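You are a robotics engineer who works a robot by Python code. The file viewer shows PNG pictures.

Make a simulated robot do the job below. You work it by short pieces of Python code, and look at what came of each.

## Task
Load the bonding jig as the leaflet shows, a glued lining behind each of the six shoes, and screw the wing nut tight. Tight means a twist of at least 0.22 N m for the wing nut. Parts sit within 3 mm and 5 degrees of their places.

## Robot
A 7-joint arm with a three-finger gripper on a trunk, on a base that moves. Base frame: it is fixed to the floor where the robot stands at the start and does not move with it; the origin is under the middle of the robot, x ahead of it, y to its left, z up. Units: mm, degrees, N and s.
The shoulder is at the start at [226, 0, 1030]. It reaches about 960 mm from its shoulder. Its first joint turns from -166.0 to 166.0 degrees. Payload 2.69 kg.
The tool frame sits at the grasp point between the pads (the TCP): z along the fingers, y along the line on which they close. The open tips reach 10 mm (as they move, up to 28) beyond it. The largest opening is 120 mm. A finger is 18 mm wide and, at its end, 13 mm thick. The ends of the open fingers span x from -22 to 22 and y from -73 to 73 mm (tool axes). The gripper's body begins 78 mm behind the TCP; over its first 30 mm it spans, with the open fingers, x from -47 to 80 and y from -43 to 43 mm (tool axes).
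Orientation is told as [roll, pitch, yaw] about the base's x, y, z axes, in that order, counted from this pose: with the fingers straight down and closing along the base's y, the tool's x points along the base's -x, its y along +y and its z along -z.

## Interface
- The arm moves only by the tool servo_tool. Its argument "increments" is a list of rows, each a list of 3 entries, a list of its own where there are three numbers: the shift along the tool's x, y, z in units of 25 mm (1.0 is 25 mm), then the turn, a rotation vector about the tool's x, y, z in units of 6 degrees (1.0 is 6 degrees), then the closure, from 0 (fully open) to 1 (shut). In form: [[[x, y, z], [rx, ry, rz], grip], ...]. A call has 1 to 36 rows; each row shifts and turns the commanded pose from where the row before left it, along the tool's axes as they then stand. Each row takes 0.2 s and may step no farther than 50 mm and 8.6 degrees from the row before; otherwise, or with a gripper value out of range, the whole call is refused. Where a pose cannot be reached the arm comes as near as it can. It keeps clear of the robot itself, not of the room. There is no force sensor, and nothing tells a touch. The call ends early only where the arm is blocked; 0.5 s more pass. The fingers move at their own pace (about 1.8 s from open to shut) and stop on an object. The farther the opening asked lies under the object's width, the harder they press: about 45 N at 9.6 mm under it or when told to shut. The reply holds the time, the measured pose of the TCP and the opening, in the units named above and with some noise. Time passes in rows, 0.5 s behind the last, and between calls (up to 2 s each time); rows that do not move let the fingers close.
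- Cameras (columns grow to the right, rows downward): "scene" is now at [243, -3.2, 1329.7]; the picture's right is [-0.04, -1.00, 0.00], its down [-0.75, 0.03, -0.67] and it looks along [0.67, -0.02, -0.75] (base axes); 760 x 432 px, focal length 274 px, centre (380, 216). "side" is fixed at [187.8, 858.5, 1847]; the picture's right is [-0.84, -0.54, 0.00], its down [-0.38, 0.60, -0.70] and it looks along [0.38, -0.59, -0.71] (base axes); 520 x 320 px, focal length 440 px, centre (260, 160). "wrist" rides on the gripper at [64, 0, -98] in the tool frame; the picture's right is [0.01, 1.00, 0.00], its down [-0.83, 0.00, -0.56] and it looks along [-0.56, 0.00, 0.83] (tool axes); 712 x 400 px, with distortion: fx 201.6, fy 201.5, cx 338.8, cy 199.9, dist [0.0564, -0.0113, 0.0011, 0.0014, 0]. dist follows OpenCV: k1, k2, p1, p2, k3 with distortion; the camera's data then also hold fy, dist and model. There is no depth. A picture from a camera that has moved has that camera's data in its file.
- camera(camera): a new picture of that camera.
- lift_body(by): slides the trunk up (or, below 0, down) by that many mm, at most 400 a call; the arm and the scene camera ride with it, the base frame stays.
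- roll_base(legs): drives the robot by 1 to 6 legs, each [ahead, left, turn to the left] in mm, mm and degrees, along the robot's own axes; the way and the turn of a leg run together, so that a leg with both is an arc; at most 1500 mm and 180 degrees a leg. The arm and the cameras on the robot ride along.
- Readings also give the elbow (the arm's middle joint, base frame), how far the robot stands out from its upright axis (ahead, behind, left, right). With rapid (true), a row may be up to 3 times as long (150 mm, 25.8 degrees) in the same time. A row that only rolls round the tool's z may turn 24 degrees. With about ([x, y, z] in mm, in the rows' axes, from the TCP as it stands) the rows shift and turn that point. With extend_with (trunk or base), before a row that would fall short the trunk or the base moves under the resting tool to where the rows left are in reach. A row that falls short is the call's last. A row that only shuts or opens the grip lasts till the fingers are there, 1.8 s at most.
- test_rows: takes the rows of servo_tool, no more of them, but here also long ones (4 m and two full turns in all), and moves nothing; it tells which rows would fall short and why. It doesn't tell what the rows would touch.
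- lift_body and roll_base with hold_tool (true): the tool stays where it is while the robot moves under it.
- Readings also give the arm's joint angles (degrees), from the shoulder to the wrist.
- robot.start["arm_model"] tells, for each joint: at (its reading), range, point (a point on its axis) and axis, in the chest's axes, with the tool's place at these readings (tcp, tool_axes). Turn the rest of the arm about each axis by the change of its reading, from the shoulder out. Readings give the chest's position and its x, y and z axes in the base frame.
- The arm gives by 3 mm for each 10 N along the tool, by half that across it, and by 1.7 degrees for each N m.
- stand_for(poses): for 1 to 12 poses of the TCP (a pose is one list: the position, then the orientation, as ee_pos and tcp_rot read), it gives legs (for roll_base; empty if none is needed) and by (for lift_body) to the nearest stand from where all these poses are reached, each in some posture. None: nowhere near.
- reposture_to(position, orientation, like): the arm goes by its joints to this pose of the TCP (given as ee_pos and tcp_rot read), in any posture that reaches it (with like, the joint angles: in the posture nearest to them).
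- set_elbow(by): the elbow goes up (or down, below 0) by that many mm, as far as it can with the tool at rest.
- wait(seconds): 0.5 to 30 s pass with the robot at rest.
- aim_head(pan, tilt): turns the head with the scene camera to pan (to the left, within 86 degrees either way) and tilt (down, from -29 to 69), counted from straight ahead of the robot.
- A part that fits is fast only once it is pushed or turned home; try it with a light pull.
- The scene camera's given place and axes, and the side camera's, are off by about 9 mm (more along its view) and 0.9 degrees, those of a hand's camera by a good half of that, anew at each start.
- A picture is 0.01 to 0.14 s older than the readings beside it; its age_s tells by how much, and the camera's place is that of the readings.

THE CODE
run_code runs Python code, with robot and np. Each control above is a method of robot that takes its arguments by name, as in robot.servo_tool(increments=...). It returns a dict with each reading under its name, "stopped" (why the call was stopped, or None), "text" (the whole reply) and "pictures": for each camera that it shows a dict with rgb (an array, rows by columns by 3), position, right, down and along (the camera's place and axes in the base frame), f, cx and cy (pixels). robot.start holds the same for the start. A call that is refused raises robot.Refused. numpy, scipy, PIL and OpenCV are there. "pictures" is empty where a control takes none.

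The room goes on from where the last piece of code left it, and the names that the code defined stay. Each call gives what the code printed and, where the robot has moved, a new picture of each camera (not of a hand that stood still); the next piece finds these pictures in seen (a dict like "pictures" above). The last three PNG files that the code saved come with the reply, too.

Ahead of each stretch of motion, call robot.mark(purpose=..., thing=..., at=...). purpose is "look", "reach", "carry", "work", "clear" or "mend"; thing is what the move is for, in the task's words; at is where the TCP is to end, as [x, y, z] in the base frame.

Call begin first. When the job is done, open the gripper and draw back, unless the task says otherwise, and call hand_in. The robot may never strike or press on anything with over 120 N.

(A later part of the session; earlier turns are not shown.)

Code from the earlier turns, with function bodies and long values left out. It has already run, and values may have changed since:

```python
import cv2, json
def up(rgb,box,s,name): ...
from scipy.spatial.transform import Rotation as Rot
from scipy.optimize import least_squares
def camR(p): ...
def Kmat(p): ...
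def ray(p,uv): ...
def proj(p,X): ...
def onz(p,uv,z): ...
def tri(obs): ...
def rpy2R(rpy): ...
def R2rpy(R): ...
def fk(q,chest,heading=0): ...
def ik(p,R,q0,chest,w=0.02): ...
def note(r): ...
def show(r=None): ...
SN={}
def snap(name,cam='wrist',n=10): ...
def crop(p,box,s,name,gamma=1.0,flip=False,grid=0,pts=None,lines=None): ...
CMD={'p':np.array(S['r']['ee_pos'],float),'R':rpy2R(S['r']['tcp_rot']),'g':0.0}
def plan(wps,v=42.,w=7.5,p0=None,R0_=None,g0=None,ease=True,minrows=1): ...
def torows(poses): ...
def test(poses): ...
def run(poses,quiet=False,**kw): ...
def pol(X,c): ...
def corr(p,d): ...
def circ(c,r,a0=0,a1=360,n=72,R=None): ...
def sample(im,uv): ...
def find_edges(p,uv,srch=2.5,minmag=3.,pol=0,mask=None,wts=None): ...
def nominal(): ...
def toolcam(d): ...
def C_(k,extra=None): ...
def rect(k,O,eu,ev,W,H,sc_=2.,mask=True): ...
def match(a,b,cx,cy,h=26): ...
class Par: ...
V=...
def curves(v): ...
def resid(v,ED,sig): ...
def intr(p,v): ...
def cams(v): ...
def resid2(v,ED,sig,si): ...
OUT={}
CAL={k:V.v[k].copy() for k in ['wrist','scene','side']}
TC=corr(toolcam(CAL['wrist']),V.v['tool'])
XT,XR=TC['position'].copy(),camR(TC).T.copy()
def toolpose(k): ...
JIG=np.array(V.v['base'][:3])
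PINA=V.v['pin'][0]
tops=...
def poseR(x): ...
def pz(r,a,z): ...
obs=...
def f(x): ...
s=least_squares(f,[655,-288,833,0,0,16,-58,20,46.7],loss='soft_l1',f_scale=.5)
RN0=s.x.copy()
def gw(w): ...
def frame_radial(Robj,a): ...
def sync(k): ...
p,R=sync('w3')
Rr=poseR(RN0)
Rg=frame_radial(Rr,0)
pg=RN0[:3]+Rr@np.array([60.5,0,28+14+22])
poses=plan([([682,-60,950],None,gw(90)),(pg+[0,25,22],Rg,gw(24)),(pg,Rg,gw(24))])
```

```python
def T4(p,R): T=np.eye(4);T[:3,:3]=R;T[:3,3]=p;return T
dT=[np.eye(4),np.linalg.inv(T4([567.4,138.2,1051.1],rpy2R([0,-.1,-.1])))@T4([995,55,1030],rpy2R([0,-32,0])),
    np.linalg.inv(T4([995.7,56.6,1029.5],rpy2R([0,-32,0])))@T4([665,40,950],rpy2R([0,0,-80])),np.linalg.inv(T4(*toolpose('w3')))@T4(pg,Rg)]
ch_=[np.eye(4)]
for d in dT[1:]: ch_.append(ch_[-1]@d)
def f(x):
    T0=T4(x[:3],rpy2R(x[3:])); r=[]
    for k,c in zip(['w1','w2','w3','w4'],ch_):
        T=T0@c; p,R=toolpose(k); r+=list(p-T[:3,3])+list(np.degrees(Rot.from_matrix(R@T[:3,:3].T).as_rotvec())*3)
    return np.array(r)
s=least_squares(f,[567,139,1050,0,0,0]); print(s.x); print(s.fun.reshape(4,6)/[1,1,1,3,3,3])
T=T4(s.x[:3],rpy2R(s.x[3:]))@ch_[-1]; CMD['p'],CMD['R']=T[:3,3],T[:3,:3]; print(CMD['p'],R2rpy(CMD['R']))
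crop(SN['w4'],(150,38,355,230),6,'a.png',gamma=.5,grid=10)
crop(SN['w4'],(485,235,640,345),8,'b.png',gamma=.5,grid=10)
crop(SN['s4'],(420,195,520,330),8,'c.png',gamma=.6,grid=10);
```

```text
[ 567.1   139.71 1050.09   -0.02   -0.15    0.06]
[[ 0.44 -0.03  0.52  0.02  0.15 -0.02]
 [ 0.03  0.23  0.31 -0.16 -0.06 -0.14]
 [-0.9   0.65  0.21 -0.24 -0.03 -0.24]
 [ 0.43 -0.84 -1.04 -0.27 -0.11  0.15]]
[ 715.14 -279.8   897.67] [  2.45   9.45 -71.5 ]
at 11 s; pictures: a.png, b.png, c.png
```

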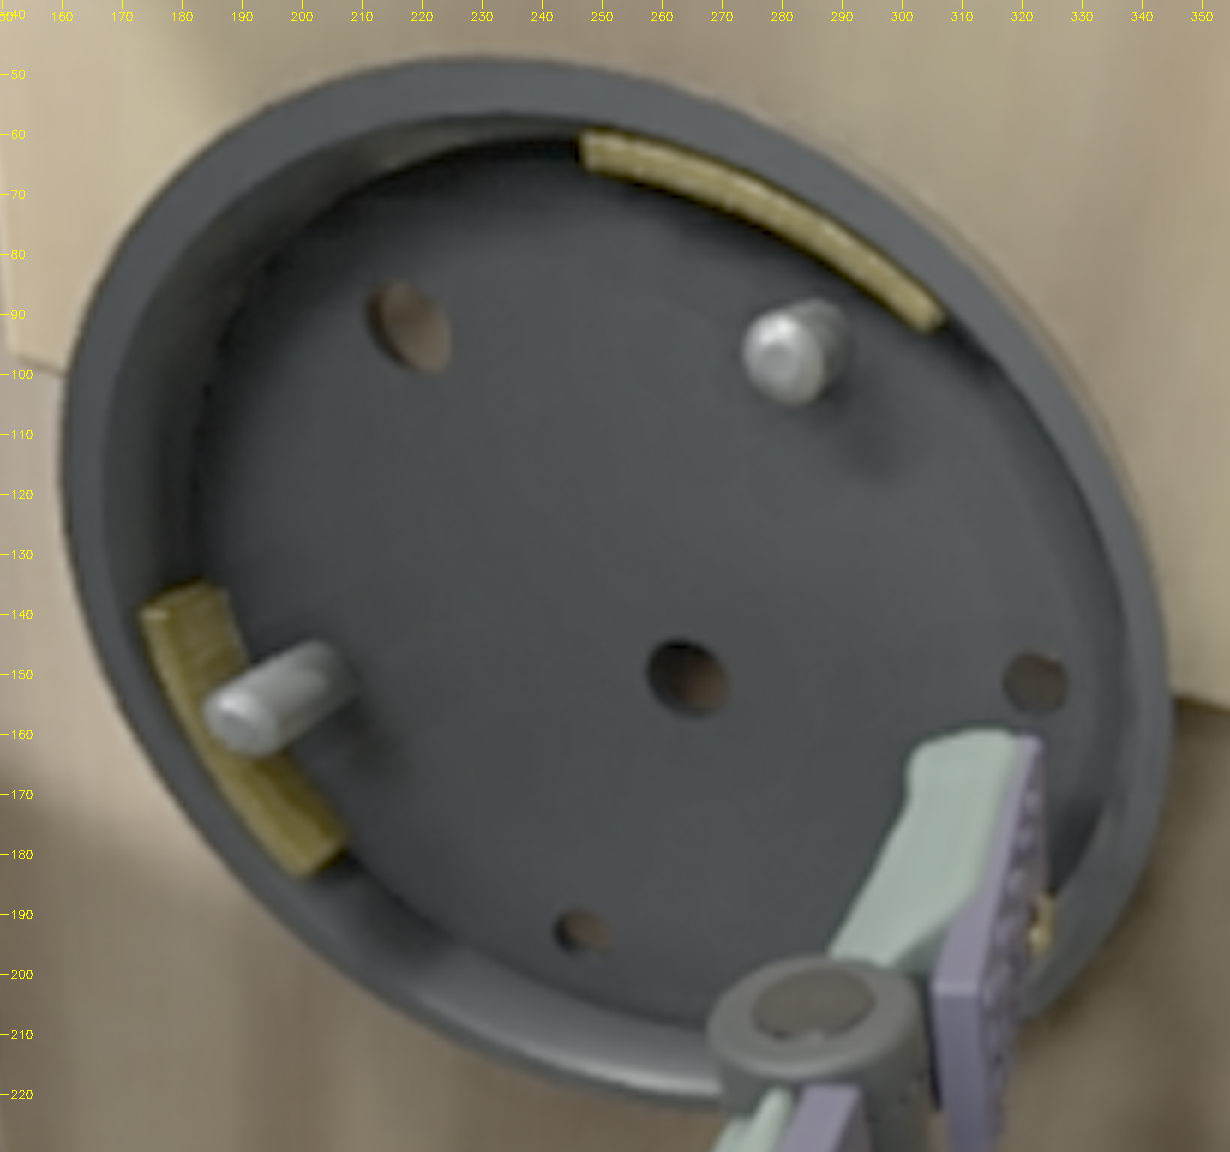

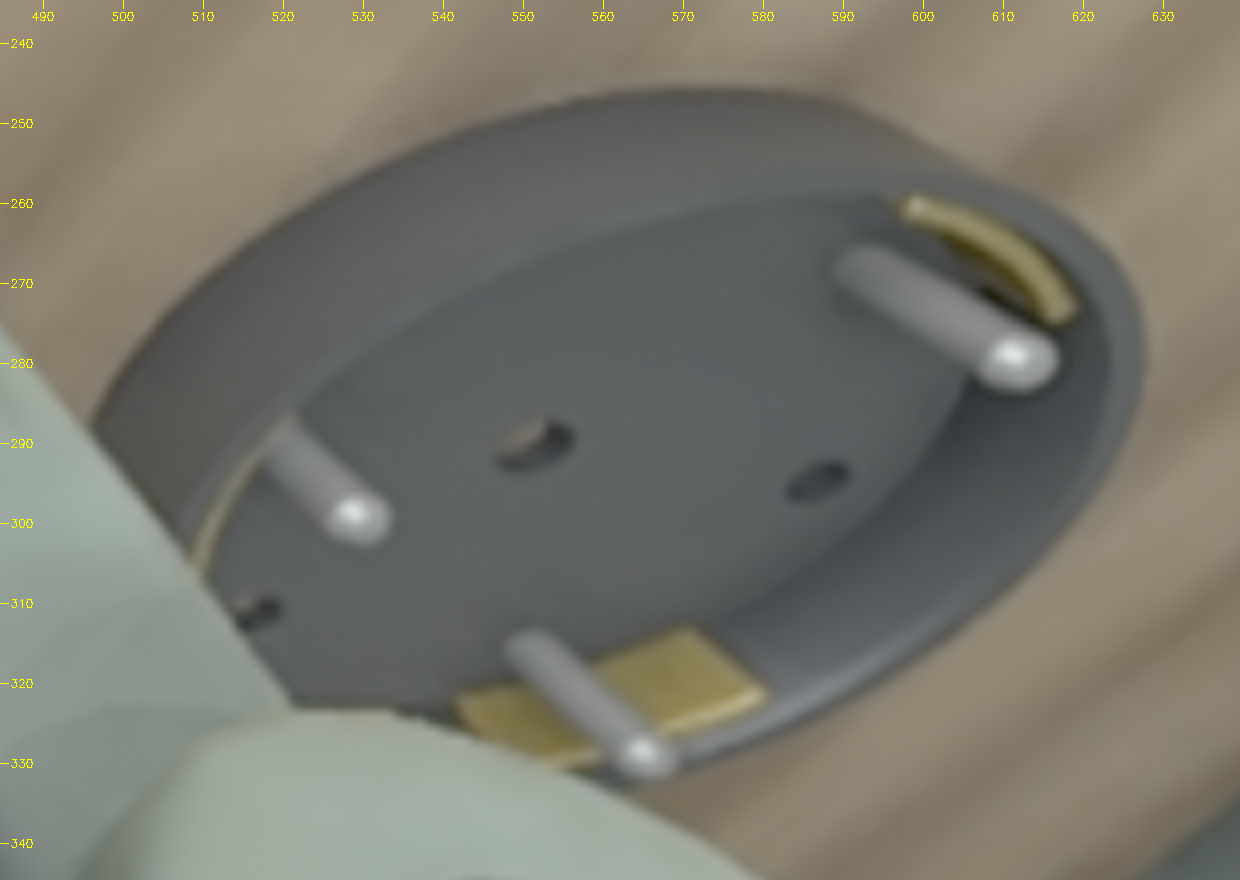

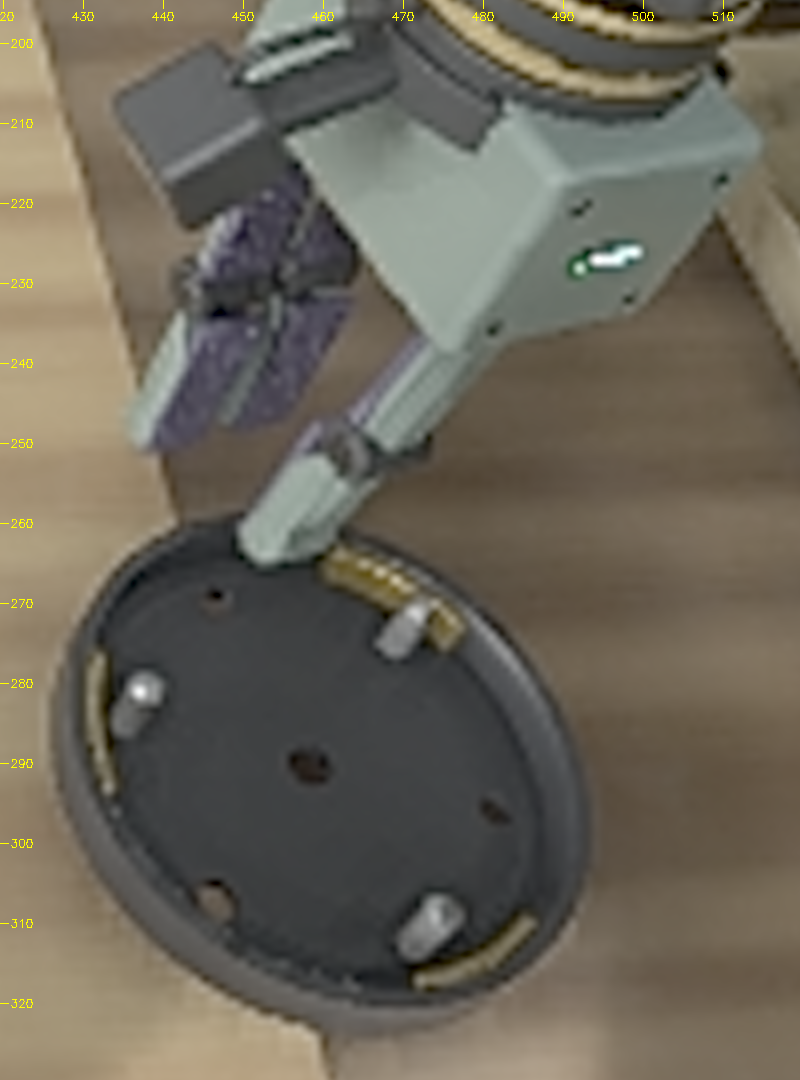

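```python
def fitmodel(V,keys,curvesf,pointsf=None,priorf=None,iters=3,verbose=True,sig=.2):
    for it in range(iters):
        cv_=curvesf(V.v); ED=[find_edges(c,proj(c,X),**kw) for c,X,kw in cv_]
        def f(x):
            v=V.un(x,keys); r=[((proj(c,X)-e)*n).sum(1)[ok]/sig for (c,X,_),(e,n,ok) in zip(curvesf(v),ED)]
            if pointsf: r+=[(proj(c,X)[0]-np.array(uv))/sg for c,X,uv,sg in pointsf(v)]
            if priorf: r+=[np.atleast_1d(priorf(v))]
            return np.concatenate(r)
        s=least_squares(f,V.pack(keys),loss='cauchy',f_scale=1.5,x_scale='jac',max_nfev=25); V.v=V.un(s.x,keys)
    try: sd=V.un(np.sqrt(np.diag(np.linalg.inv(s.jac.T@s.jac))),keys)
    except Exception: sd={k:V.v[k]*0 for k in keys}
    if verbose:
        for k in keys: print(k,V.v[k],'+-',sd[k])
        print('edges',[(int(ok.sum()),round(float(np.median(np.abs(((proj(c,X)-e)*n).sum(1)[ok]))),2) if ok.any() else None) for (c,X,_),(e,n,ok) in zip(curvesf(V.v),ED)])
        if pointsf: print('pts',[(proj(c,X)[0]-np.array(uv)).round(1).tolist() for c,X,uv,sg in pointsf(V.v)])
    return s
def lc(x,r,z,a0=0,a1=355,n=60,c=(0,0)):
    R=poseR(x); return circ([c[0],c[1],z],r,a0,a1,n)@R.T+x[:3]
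def lp(x,X): return np.asarray(X,float)@poseR(x).T+x[:3]
w4=C_('w4'); s4=C_('s4'); w3=C_('w3'); w1=C_('w1')
M4=np.zeros((400,712),np.uint8); cv2.fillPoly(M4,[np.array([(299,160),(312,157),(326,158),(327,205),(318,235),(265,235),(265,203),(286,195)]),np.array([(480,268),(523,321),(540,321),(590,345),(480,400)])],1); M4=M4>0
VR=Par(a=RN0[:6],b=[1008,-352,826,0,0,9],sh=[63,14,58.5,57,-4,46.7,4,5.5,-60,20,3.7])
def rpts(v):
    a,b,h=v['a'],v['b'],v['sh']; T=lambda x,an:lp(x,pz(h[5],an+h[8],h[9])); B=lambda x,an:lp(x,pz(h[5],an+h[8],0)); Hh=lambda x,an:lp(x,pz(h[5],an,0))
    return [(w4,a[:3],(264.5,150.7),.3),(w4,Hh(a,0),(322.3,151.4),.3),(w4,Hh(a,120),(217.8,92),.3),(w4,Hh(a,240),(247,192.8),.3),(w4,T(a,120),(279.3,97),.4),(w4,T(a,240),(188.6,157.2),.4),
      (s4,a[:3],(458.3,290.4),.3),(s4,Hh(a,0),(446.7,269.5),.3),(s4,Hh(a,120),(446.6,307),.3),(s4,Hh(a,240),(481.5,296),.3),(s4,T(a,120),(437.8,280.5),.4),(s4,T(a,240),(474.8,308.6),.4),(s4,T(a,0),(472.3,270.7),.4),
      (w4,b[:3],(551.6,290.4),.3),(w4,Hh(b,0),(586.8,295),.3),(w4,Hh(b,240),(516.3,311.2),.5),(w4,T(b,120),(612.3,279.8),.6),(w4,T(b,240),(529.8,299.6),.6),(w4,T(b,0),(565.8,329.5),.6),
      (C_('s1'),b[:3],(451.7,174.4),.3),(C_('s1'),Hh(b,0),(446,164.2),.3),(C_('s1'),Hh(b,240),(468.2,177.9),.3)]
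fitmodel(VR,['a','b','sh'],lambda v:[],rpts,lambda v:np.r_[v['b'][3:5]/.1,(v['sh']-[63,14,58.5,57,-4,46.7,4,5.5,-60,20,3.7])/5],iters=1)
def rcur(v):
    a,b,h=v['a'],v['b'],v['sh']; kw=dict(mask=M4,srch=SR,minmag=1.5)
    o=[(w4,lc(a,h[0],h[1],-30,275,70),kw),(w4,lc(a,h[2],h[1],-20,30,12),kw),(w4,lc(a,h[2],h[1],95,150,14),kw),(w4,lc(a,h[7],0,n=20),kw)]
    o+=[(w4,lc(a,h[6],0,n=14,c=pz(h[5],an,0)[:2]),kw) for an in (0,120,240)]
    o+=[(w4,lc(a,h[3],0,215,255,10),kw),(s4,lc(a,h[0],h[1],-150,-20,30),dict(srch=SR)),(s4,lc(a,h[0],h[4],80,190,30),dict(srch=SR)),
        (w4,lc(b,h[0],h[1],-40,70,30),kw),(w4,lc(b,h[0],h[4],95,180,30),kw),(w4,lc(b,h[3],0,-15,25,10),kw),(w4,lc(b,h[7],0,n=14),kw),(w4,lc(b,h[6],0,n=12,c=pz(h[5],0,0)[:2]),kw),
        (w3,lc(a,h[0],h[4],20,110,20),dict(srch=SR)),(w3,lc(a,h[0],h[1],-150,-70,20),dict(srch=SR)),(w1,lc(a,h[0],h[1],-150,-10,30),dict(srch=SR)),(w1,lc(a,h[0],h[4],50,150,30),dict(srch=SR))]
    return o
for SR in (2.5,1.3):
    fitmodel(VR,['a','b','sh'],rcur,rpts,lambda v:np.r_[v['b'][3:5]/.1,(v['sh']-[63,14,58.5,57,-4,46.7,4,5.5,-60,20,3.7])/5],iters=2,verbose=SR<2)
def ringlines(c,x,h):
    L=[(proj(c,lc(x,r,z,0,360,90)),col) for r,z,col in [(h[0],h[1],(255,0,0)),(h[2],h[1],(255,0,0)),(h[3],0,(0,255,255)),(h[0],h[4],(0,255,0)),(h[7],0,(0,255,255))]]
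    for an in (0,120,240):
        L.append((proj(c,lc(x,h[6],0,0,360,c=pz(h[5],an,0)[:2])),(0,255,255)))
        for z,r in ((0,h[10]),(h[9],2.2)): L.append((proj(c,lc(x,r,z,0,360,c=pz(h[5],an+h[8],0)[:2])),(255,0,255)))
    return L
crop(SN['w4'],(150,38,355,230),6,'a.png',gamma=.5,lines=ringlines(w4,VR.v['a'],VR.v['sh']))
crop(SN['w4'],(485,235,640,345),8,'b.png',gamma=.5,lines=ringlines(w4,VR.v['b'],VR.v['sh']));
```

```text
a [ 655.11 -286.81  833.96    9.11   -0.78   18.09] +- [0.15 0.25 0.57 0.53 0.56 0.28]
b [1009.16 -349.73  826.81   -0.02   -0.01    8.69] +- [2.87 1.03 1.54 0.1  0.1  0.49]
sh [ 63.    14.    58.5   57.    -4.    46.45   4.     5.5  -59.94  18.4    3.7 ] +- [5.   5.   5.   5.   5.   0.23 5.   5.   0.4  0.37 5.  ]
edges []
pts [[-0.3, -0.1], [-0.1, 0.5], [-0.0, -0.1], [-0.0, 0.2], [-0.0, 0.5], [1.3, 0.3], [-0.8, -0.2], [-0.5, 0.3], [-0.8, 0.2], [-0.9, -0.4], [-0.4, 0.0], [-0.6, 0.4], [-0.5, -0.2], [-0.1, 0.1], [-0.0, -0.2], [-0.3, 0.0], [0.6, 0.2], [-0.1, 0.1], [-0.4, 0.1], [-0.3, -1.2], [-0.2, -1.2], [-0.1, -1.2]]
a [ 655.06 -287.15  833.49    8.68    0.36   18.15] +- [0.04 0.05 0.14 0.07 0.07 0.07]
b [1010.91 -350.53  825.48   -0.28   -0.55    8.91] +- [0.65 0.16 0.37 0.09 0.1  0.18]
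sh [ 64.38  12.99  60.17  58.78  -2.93  46.47   4.48   5.46 -59.75  18.98   3.7 ] +- [0.06 0.06 0.06 0.13 0.18 0.06 0.03 0.04 0.38 0.31 5.  ]
edges [(65, 0.07), (11, 0.09), (14, 0.07), (20, 0.05), (14, 0.1), (12, 0.11), (12, 0.13), (10, 0.21), (26, 0.95), (30, 0.45), (26, 0.05), (30, 0.06), (9, 0.11), (10, 0.18), (12, 0.08), (19, 0.33), (19, 0.28), (22, 0.27), (23, 0.11)]
pts [[-0.3, 0.1], [-0.2, 0.3], [-0.2, 0.4], [-0.2, 0.6], [0.4, 0.9], [0.8, 1.6], [-0.6, -0.0], [-0.5, 0.6], [-0.6, 0.2], [-0.6, -0.3], [-0.4, 0.0], [-0.2, -0.0], [-0.5, -0.3], [-0.5, -0.0], [-0.2, -0.2], [-0.4, -0.2], [0.1, 0.3], [-0.5, 0.2], [0.3, 0.5], [-0.2, -1.3], [-0.2, -1.4], [-0.0, -1.3]]
at 11 s; pictures: a.png, b.png
```

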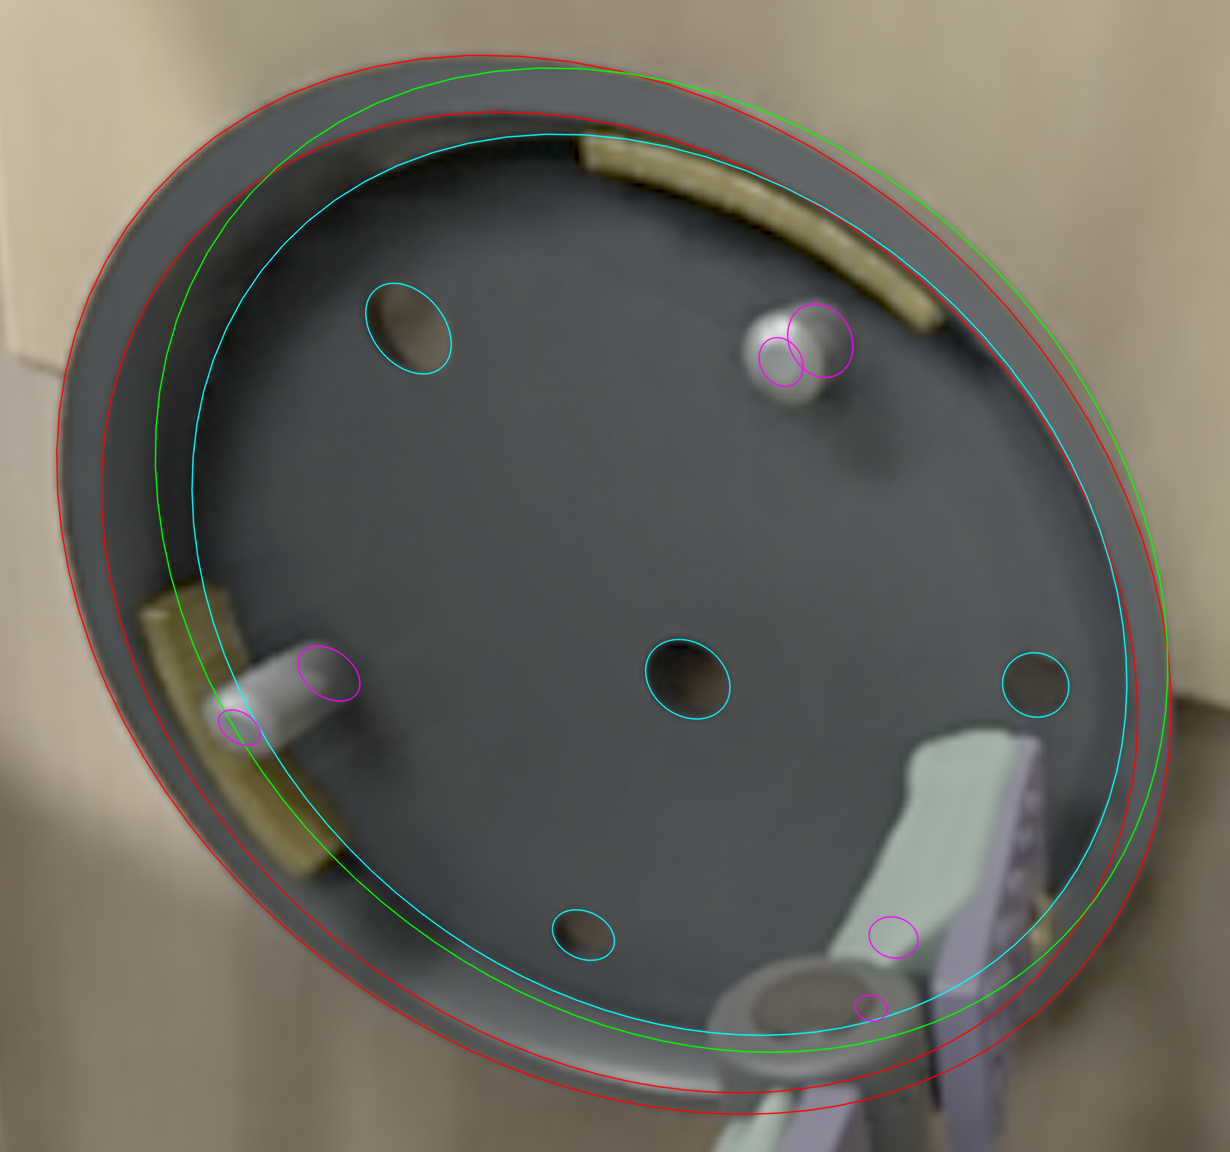

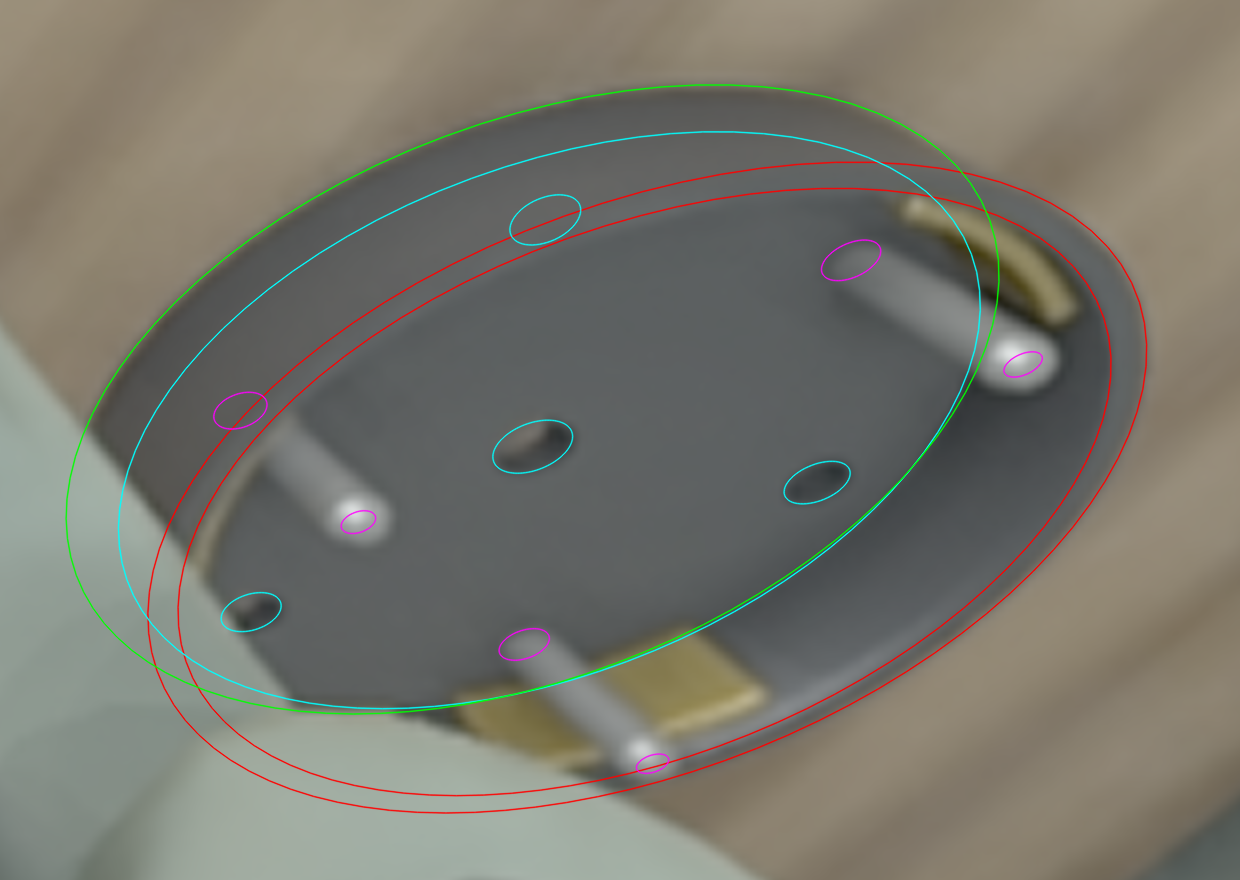

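```python
RINGH=VR.v['sh'].copy()
def tool_at(uv,ax,val):
    d=ray(TC,uv); return TC['position']+d*((val-TC['position'][ax])/d[:,ax])[:,None]
crop(SN['w4'],(290,130,400,255),9,'a.png',gamma=.7,grid=5)
print('S tip',tool_at([(323.2,160.2),(301,163),(305,158.8)],0,9.2)); print('D1 tip',tool_at([(362.5,140.5),(384.5,141.5)],0,22.5)); print('D2 tip',tool_at([(359.3,179.5)],0,-4))
print('S base',tool_at([(312.5,202.5)],0,9.2),'D1 base',tool_at([(378,177.5)],0,22.5)); print('knuckle',tool_at([(285,205),(267.5,210),(303,210)],0,11),tool_at([(408.5,179),(389,183),(428,183)],0,24.3))
print('prox',tool_at([(237,288),(275,222),(213,335)],0,9))
```

```text
S tip [[  9.2  -12.56  29.17]
 [  9.2  -26.42  24.36]
 [  9.2  -24.81  31.28]]
D1 tip [[22.5  12.29 28.62]
 [22.5  25.51 26.73]]
D2 tip [[-4.   11.96 27.29]]
S base [[  9.2  -14.44 -19.97]] D1 base [[ 22.5   13.91 -20.55]]
knuckle [[ 11.   -25.7  -24.56]
 [ 11.   -32.13 -28.19]
 [ 11.   -17.43 -28.13]] [[ 24.3   24.86 -25.21]
 [ 24.3   16.57 -28.49]
 [ 24.3   31.23 -28.4 ]]
prox [[  9.   -31.02 -61.85]
 [  9.   -27.99 -33.51]
 [  9.   -31.51 -73.35]]
at 11 s; pictures: a.png
```

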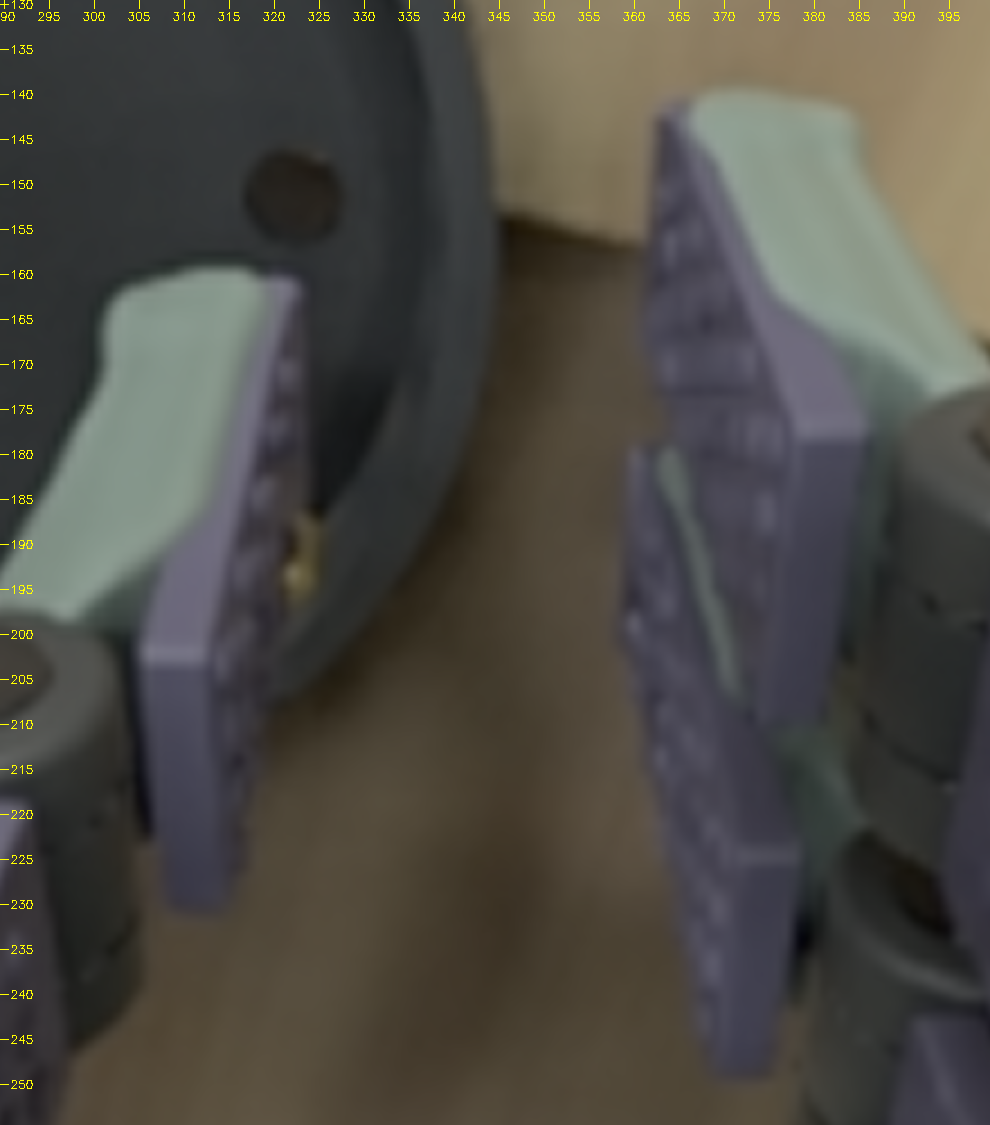

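```python
OFF={'p':np.zeros(3),'R':np.eye(3)}
def truepose():
    p=dict(robot.camera(camera='wrist')['pictures']['wrist']); p['cam']='wrist'; return toolpose(p)
def upd(k=None,pr=True):
    p,R=toolpose(k) if k else truepose()
    OFF['p']=p-CMD['p']; OFF['R']=R@CMD['R'].T
    if pr: print('true',p,R2rpy(R),'off',OFF['p'],np.degrees(Rot.from_matrix(OFF['R']).as_rotvec()))
    return p,R
def W(p,R=None,g=None,v=None):
    if R is not None and np.ndim(R)==1: R=rpy2R(R)
    o=(np.array(p,float)-OFF['p'],None if R is None else OFF['R'].T@R,g)
    return o+(v,) if v else o
def hold(g,n=1): return [(CMD['p'].copy(),CMD['R'].copy(),g)]*n
def fl(p): return [round(float(x),1) for x in p]
upd('w4')
xa=VR.v['a']; Rr=poseR(xa); Rg=frame_radial(Rr,0); pg=lp(xa,[61.4,0,30.0])
run(plan([W(pg,Rg)],v=14)); upd()
snap('w5',n=12); w5=C_('w5')
crop(SN['w5'],(110,30,420,260),4,'a.png',gamma=.55,lines=ringlines(w5,xa,RINGH));
```

```text
true [ 715.56 -280.64  896.63] [  2.47   9.16 -71.34] off [ 0.43 -0.84 -1.04] [-0.27 -0.11  0.15]
t 12.5 pos [711.9, -273.3, 865.8] rot [2.2, 8.8, -72.0] w 24.0 err [-1.27 -1.41 -0.9 ] [ 0.1   0.19 -0.14] q [93.4, 88.0, -77.3, 128.2, -75.9, 96.3, -71.3] elb [405.2, -486.3, 1028.5] chest [292.4, -124.8, 1029.2]
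true [ 710.8  -273.98  864.06] [  2.15   8.74 -71.99] off [-2.37 -2.08 -2.64] [ 0.02  0.21 -0.12]
at 13 s; pictures: scene, wrist, side, a.png
```

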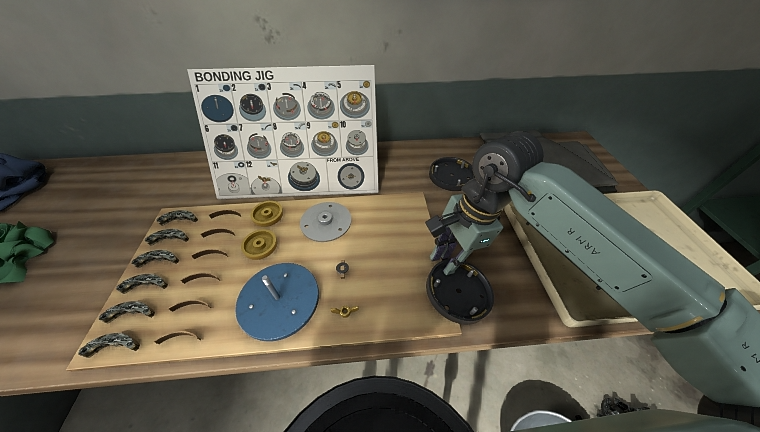

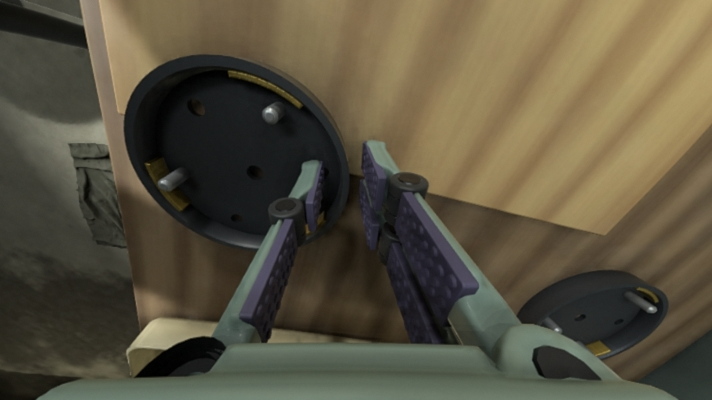

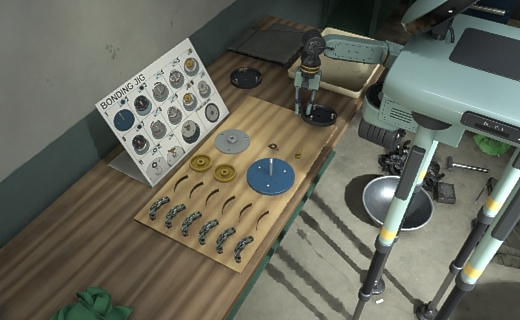

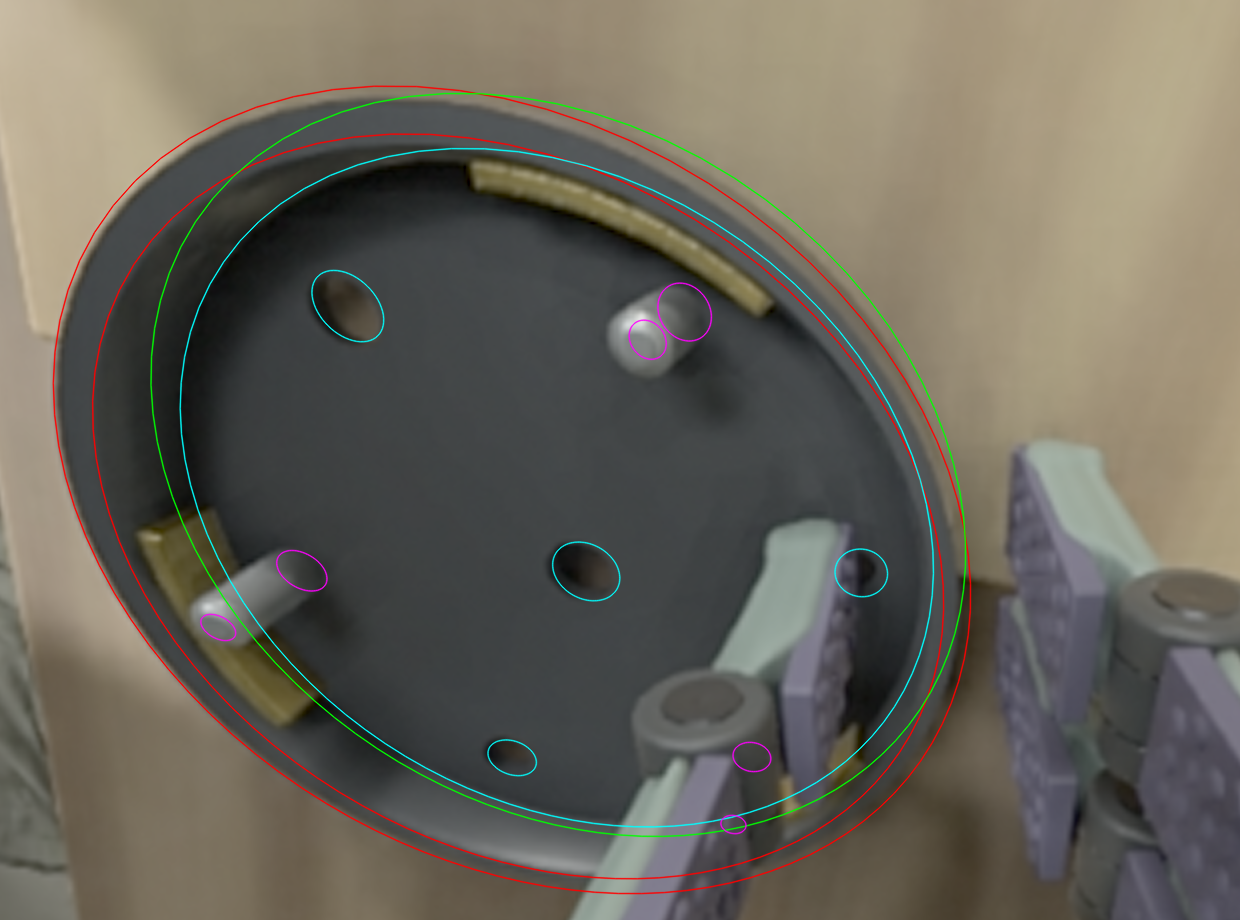

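```python
def camT(k,T):
    """wrist picture k seen from tool pose T (4x4)"""
    q=dict(SN[k] if isinstance(k,str) else k); q['position']=T[:3,:3]@XT+T[:3,3]; C=T[:3,:3]@XR; q['right'],q['down'],q['along']=C.T; return q
def cmdT(k): return T4(*SN[k]['cmd'])
def dlt(T,d): return T4(T[:3,3]+d[:3],Rot.from_rotvec(np.radians(d[3:6])).as_matrix()@T[:3,:3])
def dif(Ta,Tb): return np.r_[Ta[:3,3]-Tb[:3,3],np.degrees(Rot.from_matrix(Ta[:3,:3]@Tb[:3,:3].T).as_rotvec())]
SN['w4']['cmd']=(T[:3,3].copy(),T[:3,:3].copy())
VR.v['d5']=np.zeros(6); VR.v['d4']=np.zeros(6)
def rcur2(v):
    a,b,h=v['a'],v['b'],v['sh']; kw=dict(mask=M4,srch=SR,minmag=1.5); o=[]
    for k,d in (('w4',v['d4']),('w5',v['d5'])):
        c=camT(k,dlt(cmdT(k),d))
        o+=[(c,lc(a,h[0],h[1],-30,260,70),kw),(c,lc(a,h[2],h[1],95,150,14),kw),(c,lc(a,h[7],0,n=20),kw)]
        o+=[(c,lc(a,h[6],0,n=14,c=pz(h[5],an,0)[:2]),kw) for an in ((0,120,240) if k=='w4' else (120,240))]
        o+=[(c,lc(b,h[0],h[1],0,70,30),kw),(c,lc(b,h[0],h[4],95,170,30),kw),(c,lc(b,h[7],0,n=14),kw),(c,lc(b,h[6],0,n=12,c=pz(h[5],0,0)[:2]),kw)]
    return o
VR.v['a'][:3]-=[0.43,-.84,-1.04]; VR.v['b'][:3]-=[0.43,-.84,-1.04]
for SR in (3,1.3):
    fitmodel(VR,['a','b','sh','d5'],rcur2,None,lambda v:np.r_[(v['sh']-[64.2,13,60,59,-3,46.5,4.5,5.5,-60,19,3.7])/[.1,.3,1,1,.3,.1,1,1,1,1,1]],iters=2,verbose=SR<2)
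for k in ('w4','w5'): print(k,'cam-cmd',dif(T4(*toolpose(k)),cmdT(k)),'ee-cmd',dif(T4(SN[k]['tcp'],SN[k]['R']),cmdT(k)),'fk-cmd',dif(T4(*fk(SN[k]['q'],np.array([292.3,-124.8,1029.2]))[:2]),cmdT(k)))
T5=dlt(cmdT('w5'),VR.v['d5']); xa=VR.v['a']; print('tcp in ring frame',poseR(xa).T@(T5[:3,3]-xa[:3]),np.degrees(Rot.from_matrix(frame_radial(poseR(xa),0).T@T5[:3,:3]).as_rotvec()))
crop(SN['w5'],(110,30,420,260),4,'a.png',gamma=.55,lines=ringlines(camT('w5',T5),xa,VR.v['sh']));
```

```text
a [ 654.6  -285.76  834.93    8.92    0.39   18.03] +- [0.07 0.08 0.29 0.06 0.06 0.05]
b [1011.32 -350.47  825.36    0.13   -0.13    8.83] +- [0.69 0.21 0.38 0.09 0.08 0.14]
sh [ 64.25  13.05  60.07  59.    -3.94  46.4    4.46   5.41 -60.    19.     3.7 ] +- [0.11 0.05 0.1  1.   0.14 0.08 0.03 0.03 1.   1.   1.  ]
d5 [-1.38  0.22  0.71  0.16  0.23 -0.23] +- [0.05 0.05 0.09 0.07 0.01 0.01]
edges [(70, 0.07), (14, 0.09), (20, 0.04), (14, 0.12), (12, 0.1), (11, 0.13), (30, 0.05), (30, 0.06), (12, 0.08), (12, 0.05), (69, 0.08), (14, 0.1), (20, 0.07), (14, 0.21), (12, 0.13), (30, 0.05), (30, 0.04), (14, 0.1), (12, 0.08)]
w4 cam-cmd [ 0.43 -0.84 -1.04 -0.27 -0.11  0.15] ee-cmd [-0.14 -2.1  -1.67 -0.03 -0.06  0.19] fk-cmd [-0.16 -2.41 -1.08 -0.02 -0.08 -0.04]
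w5 cam-cmd [-2.37 -2.08 -2.64  0.02  0.21 -0.12] ee-cmd [-1.27 -1.41 -0.9   0.1   0.19 -0.14] fk-cmd [-1.83 -2.75 -1.03  0.14  0.11 -0.29]
tcp in ring frame [60.06  0.42 30.29] [0.18 0.26 0.31]
at 13 s; pictures: a.png
```

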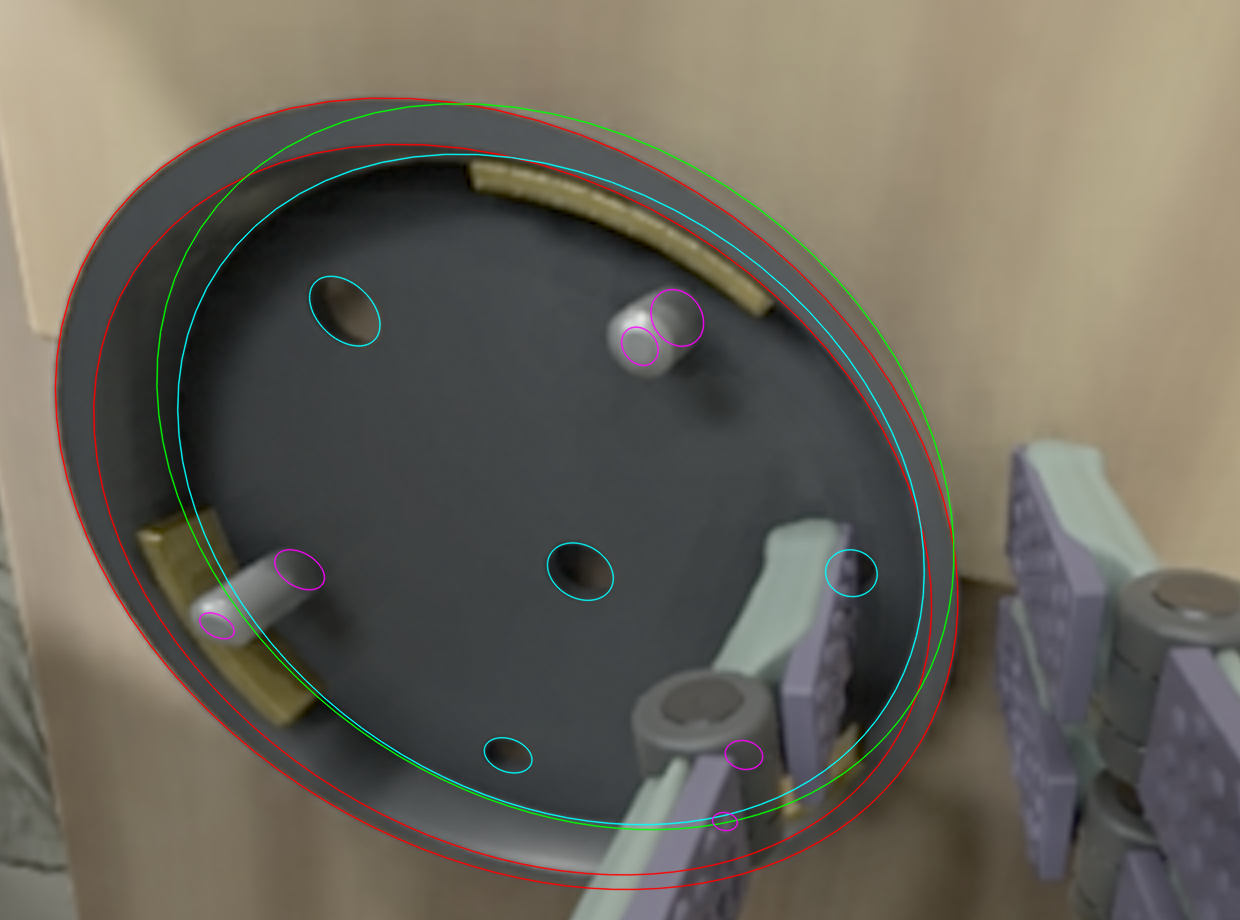

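```python
OFF['p']=VR.v['d5'][:3].copy(); OFF['R']=Rot.from_rotvec(np.radians(VR.v['d5'][3:])).as_matrix()
Rr=poseR(xa); Rg=frame_radial(Rr,0); pg=lp(xa,[61.6,0,29.4])
RINGH=np.array([64.2,13,60,59,-3.5,46.45,4.5,5.45,-60,19,3.7]); RING2=VR.v['b'].copy()
ps=plan([W(pg,Rg,gw(14))],minrows=2); run(ps+[(ps[-1][0],ps[-1][1],1.0)]*2)
```

```text
t 14.4 pos [712.1, -271.1, 865.7] rot [2.6, 8.2, -71.5] w 5.9 err [-2.66  0.57 -0.12] [-0.16 -0.08  0.03] q [93.1, 88.1, -77.3, 128.5, -76.5, 96.1, -71.4] elb [405.8, -483.8, 1026.4] chest [292.4, -124.8, 1029.2]
at 14 s; pictures: scene, wrist, side
```

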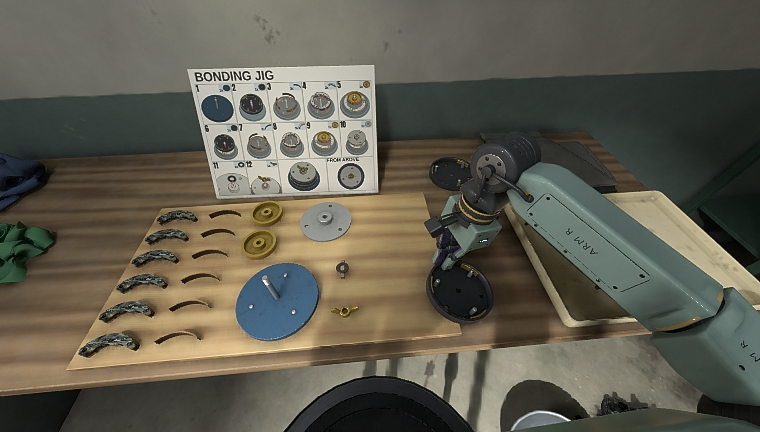

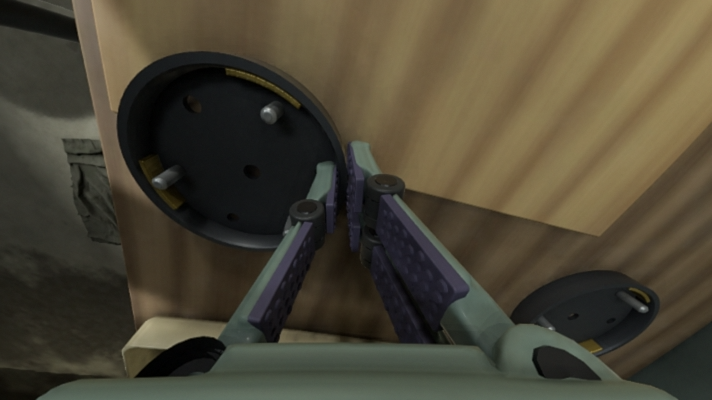

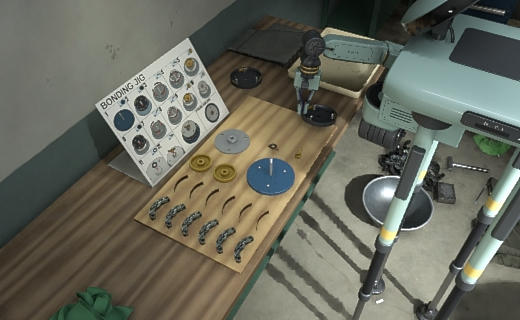

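```python
snap('w6',n=8)
def handmask(w):
    m=np.zeros((400,712),np.uint8); s=w/2
    def add(pts):
        uv=proj(TC,pts); cv2.fillConvexPoly(m,cv2.convexHull(np.round(uv).astype(np.int32)),1)
    zt=tipz(w)
    for sg,xs in ((-1,(-10,10)),(1,(3,23.5)),(1,(-23.5,-3))):
        add([[x,sg*(s+y),z] for x in xs for y,z in ((-.7,zt+1),(14.5,zt+1),(-.7,zt-50),(14.5,zt-50))])
        add([[x+np.sign(x-np.mean(xs))*2,sg*(s+12.5+9*np.cos(a)),zt-56+9*np.sin(a)] for x in xs for a in np.linspace(0,6.28,12)])
        add([[x,sg*y,z] for x in xs for y,z in ((s+2,zt-56),(s+21,zt-56),(12,-80),(36,-80))])
    m[338:]=1
    return cv2.dilate(m,np.ones((3,3),np.uint8))>0
def tipz(w): return 28.3-(69-np.sqrt(69**2-(w/2-12.5)**2))
def R2x(p,R):
    z=R[:,2]; ax=np.cross([0,0,1],z); n=np.linalg.norm(ax); rv=ax/n*np.arctan2(n,z[2]) if n>1e-9 else np.zeros(3)
    Rz=Rot.from_rotvec(-rv).as_matrix()@R
    return np.r_[p,np.degrees(rv[:2]),np.degrees(np.arctan2(Rz[1,0],Rz[0,0]))]
def xT(x): return T4(x[:3],poseR(x))
FLIP=T4([0,0,0],rpy2R([0,0,0]))   # 'hand frame': the tool standing at the origin with rpy 0
def ringcur(c,a,m,sr,h=None):
    h=RINGH; kw=dict(mask=m,srch=sr,minmag=1.5)
    return [(c,lc(a,h[0],h[1],-20,265,70),kw),(c,lc(a,h[2],h[1],95,150,14),kw),(c,lc(a,h[7],0,n=20),kw)]+[(c,lc(a,h[6],0,n=14,c=pz(h[5],an,0)[:2]),kw) for an in (120,240)]
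def ring_in_hand(k,x0,srs=(4,2,1.2),pic='a.png'):
    c=camT(k,FLIP); m=handmask(SN[k]['width']); Vv=Par(a=x0)
    for sr in srs: fitmodel(Vv,['a'],lambda v:ringcur(c,v['a'],m,sr),iters=2,verbose=sr==srs[-1])
    crop(SN[k],(90,20,420,280),4,pic,gamma=.55,lines=ringlines(c,Vv.v['a'],RINGH)); return Vv.v['a']
h6=ring_in_hand('w6',[0,-61.8,-29.8,0,0,90])
robot.mark(purpose='carry',thing='first ring',at=fl(JIG+pz(61.7,PINA,33)))
p0=CMD['p'].copy()
run(plan([(p0+Rr[:,2]*18,None,1.0,16),(p0+[0,25,70],rpy2R([0,0,-76]),1.0)],v=25))
snap('w7',n=10); h7=ring_in_hand('w7',h6,pic='b.png')
```

```text
a [ -0.32 -61.39 -29.38  -0.17   0.46  88.92] +- [0.01 0.06 0.09 0.07 0.06 0.07]
edges [(60, 0.06), (14, 0.08), (20, 0.07), (12, 0.1), (14, 0.19)]
t 16.0 pos [713.8, -246.6, 935.0] rot [0.4, -0.2, -75.8] w 6.4 err [-0.96  0.07 -0.82] [-0.1  -0.44  0.2 ] q [88.7, 102.6, -70.7, 129.6, -68.3, 96.1, -59.7] elb [433.3, -471.0, 1118.2] chest [292.3, -124.3, 1028.5]
a [  0.13 -61.9  -30.91   0.84  -2.57  91.74] +- [0.04 0.1  0.19 0.22 0.12 0.29]
edges [(44, 0.3), (6, 0.56), (5, 0.4), (3, 0.46), (4, 0.49)]
at 16 s; pictures: scene, wrist, side, a.png, b.png
```

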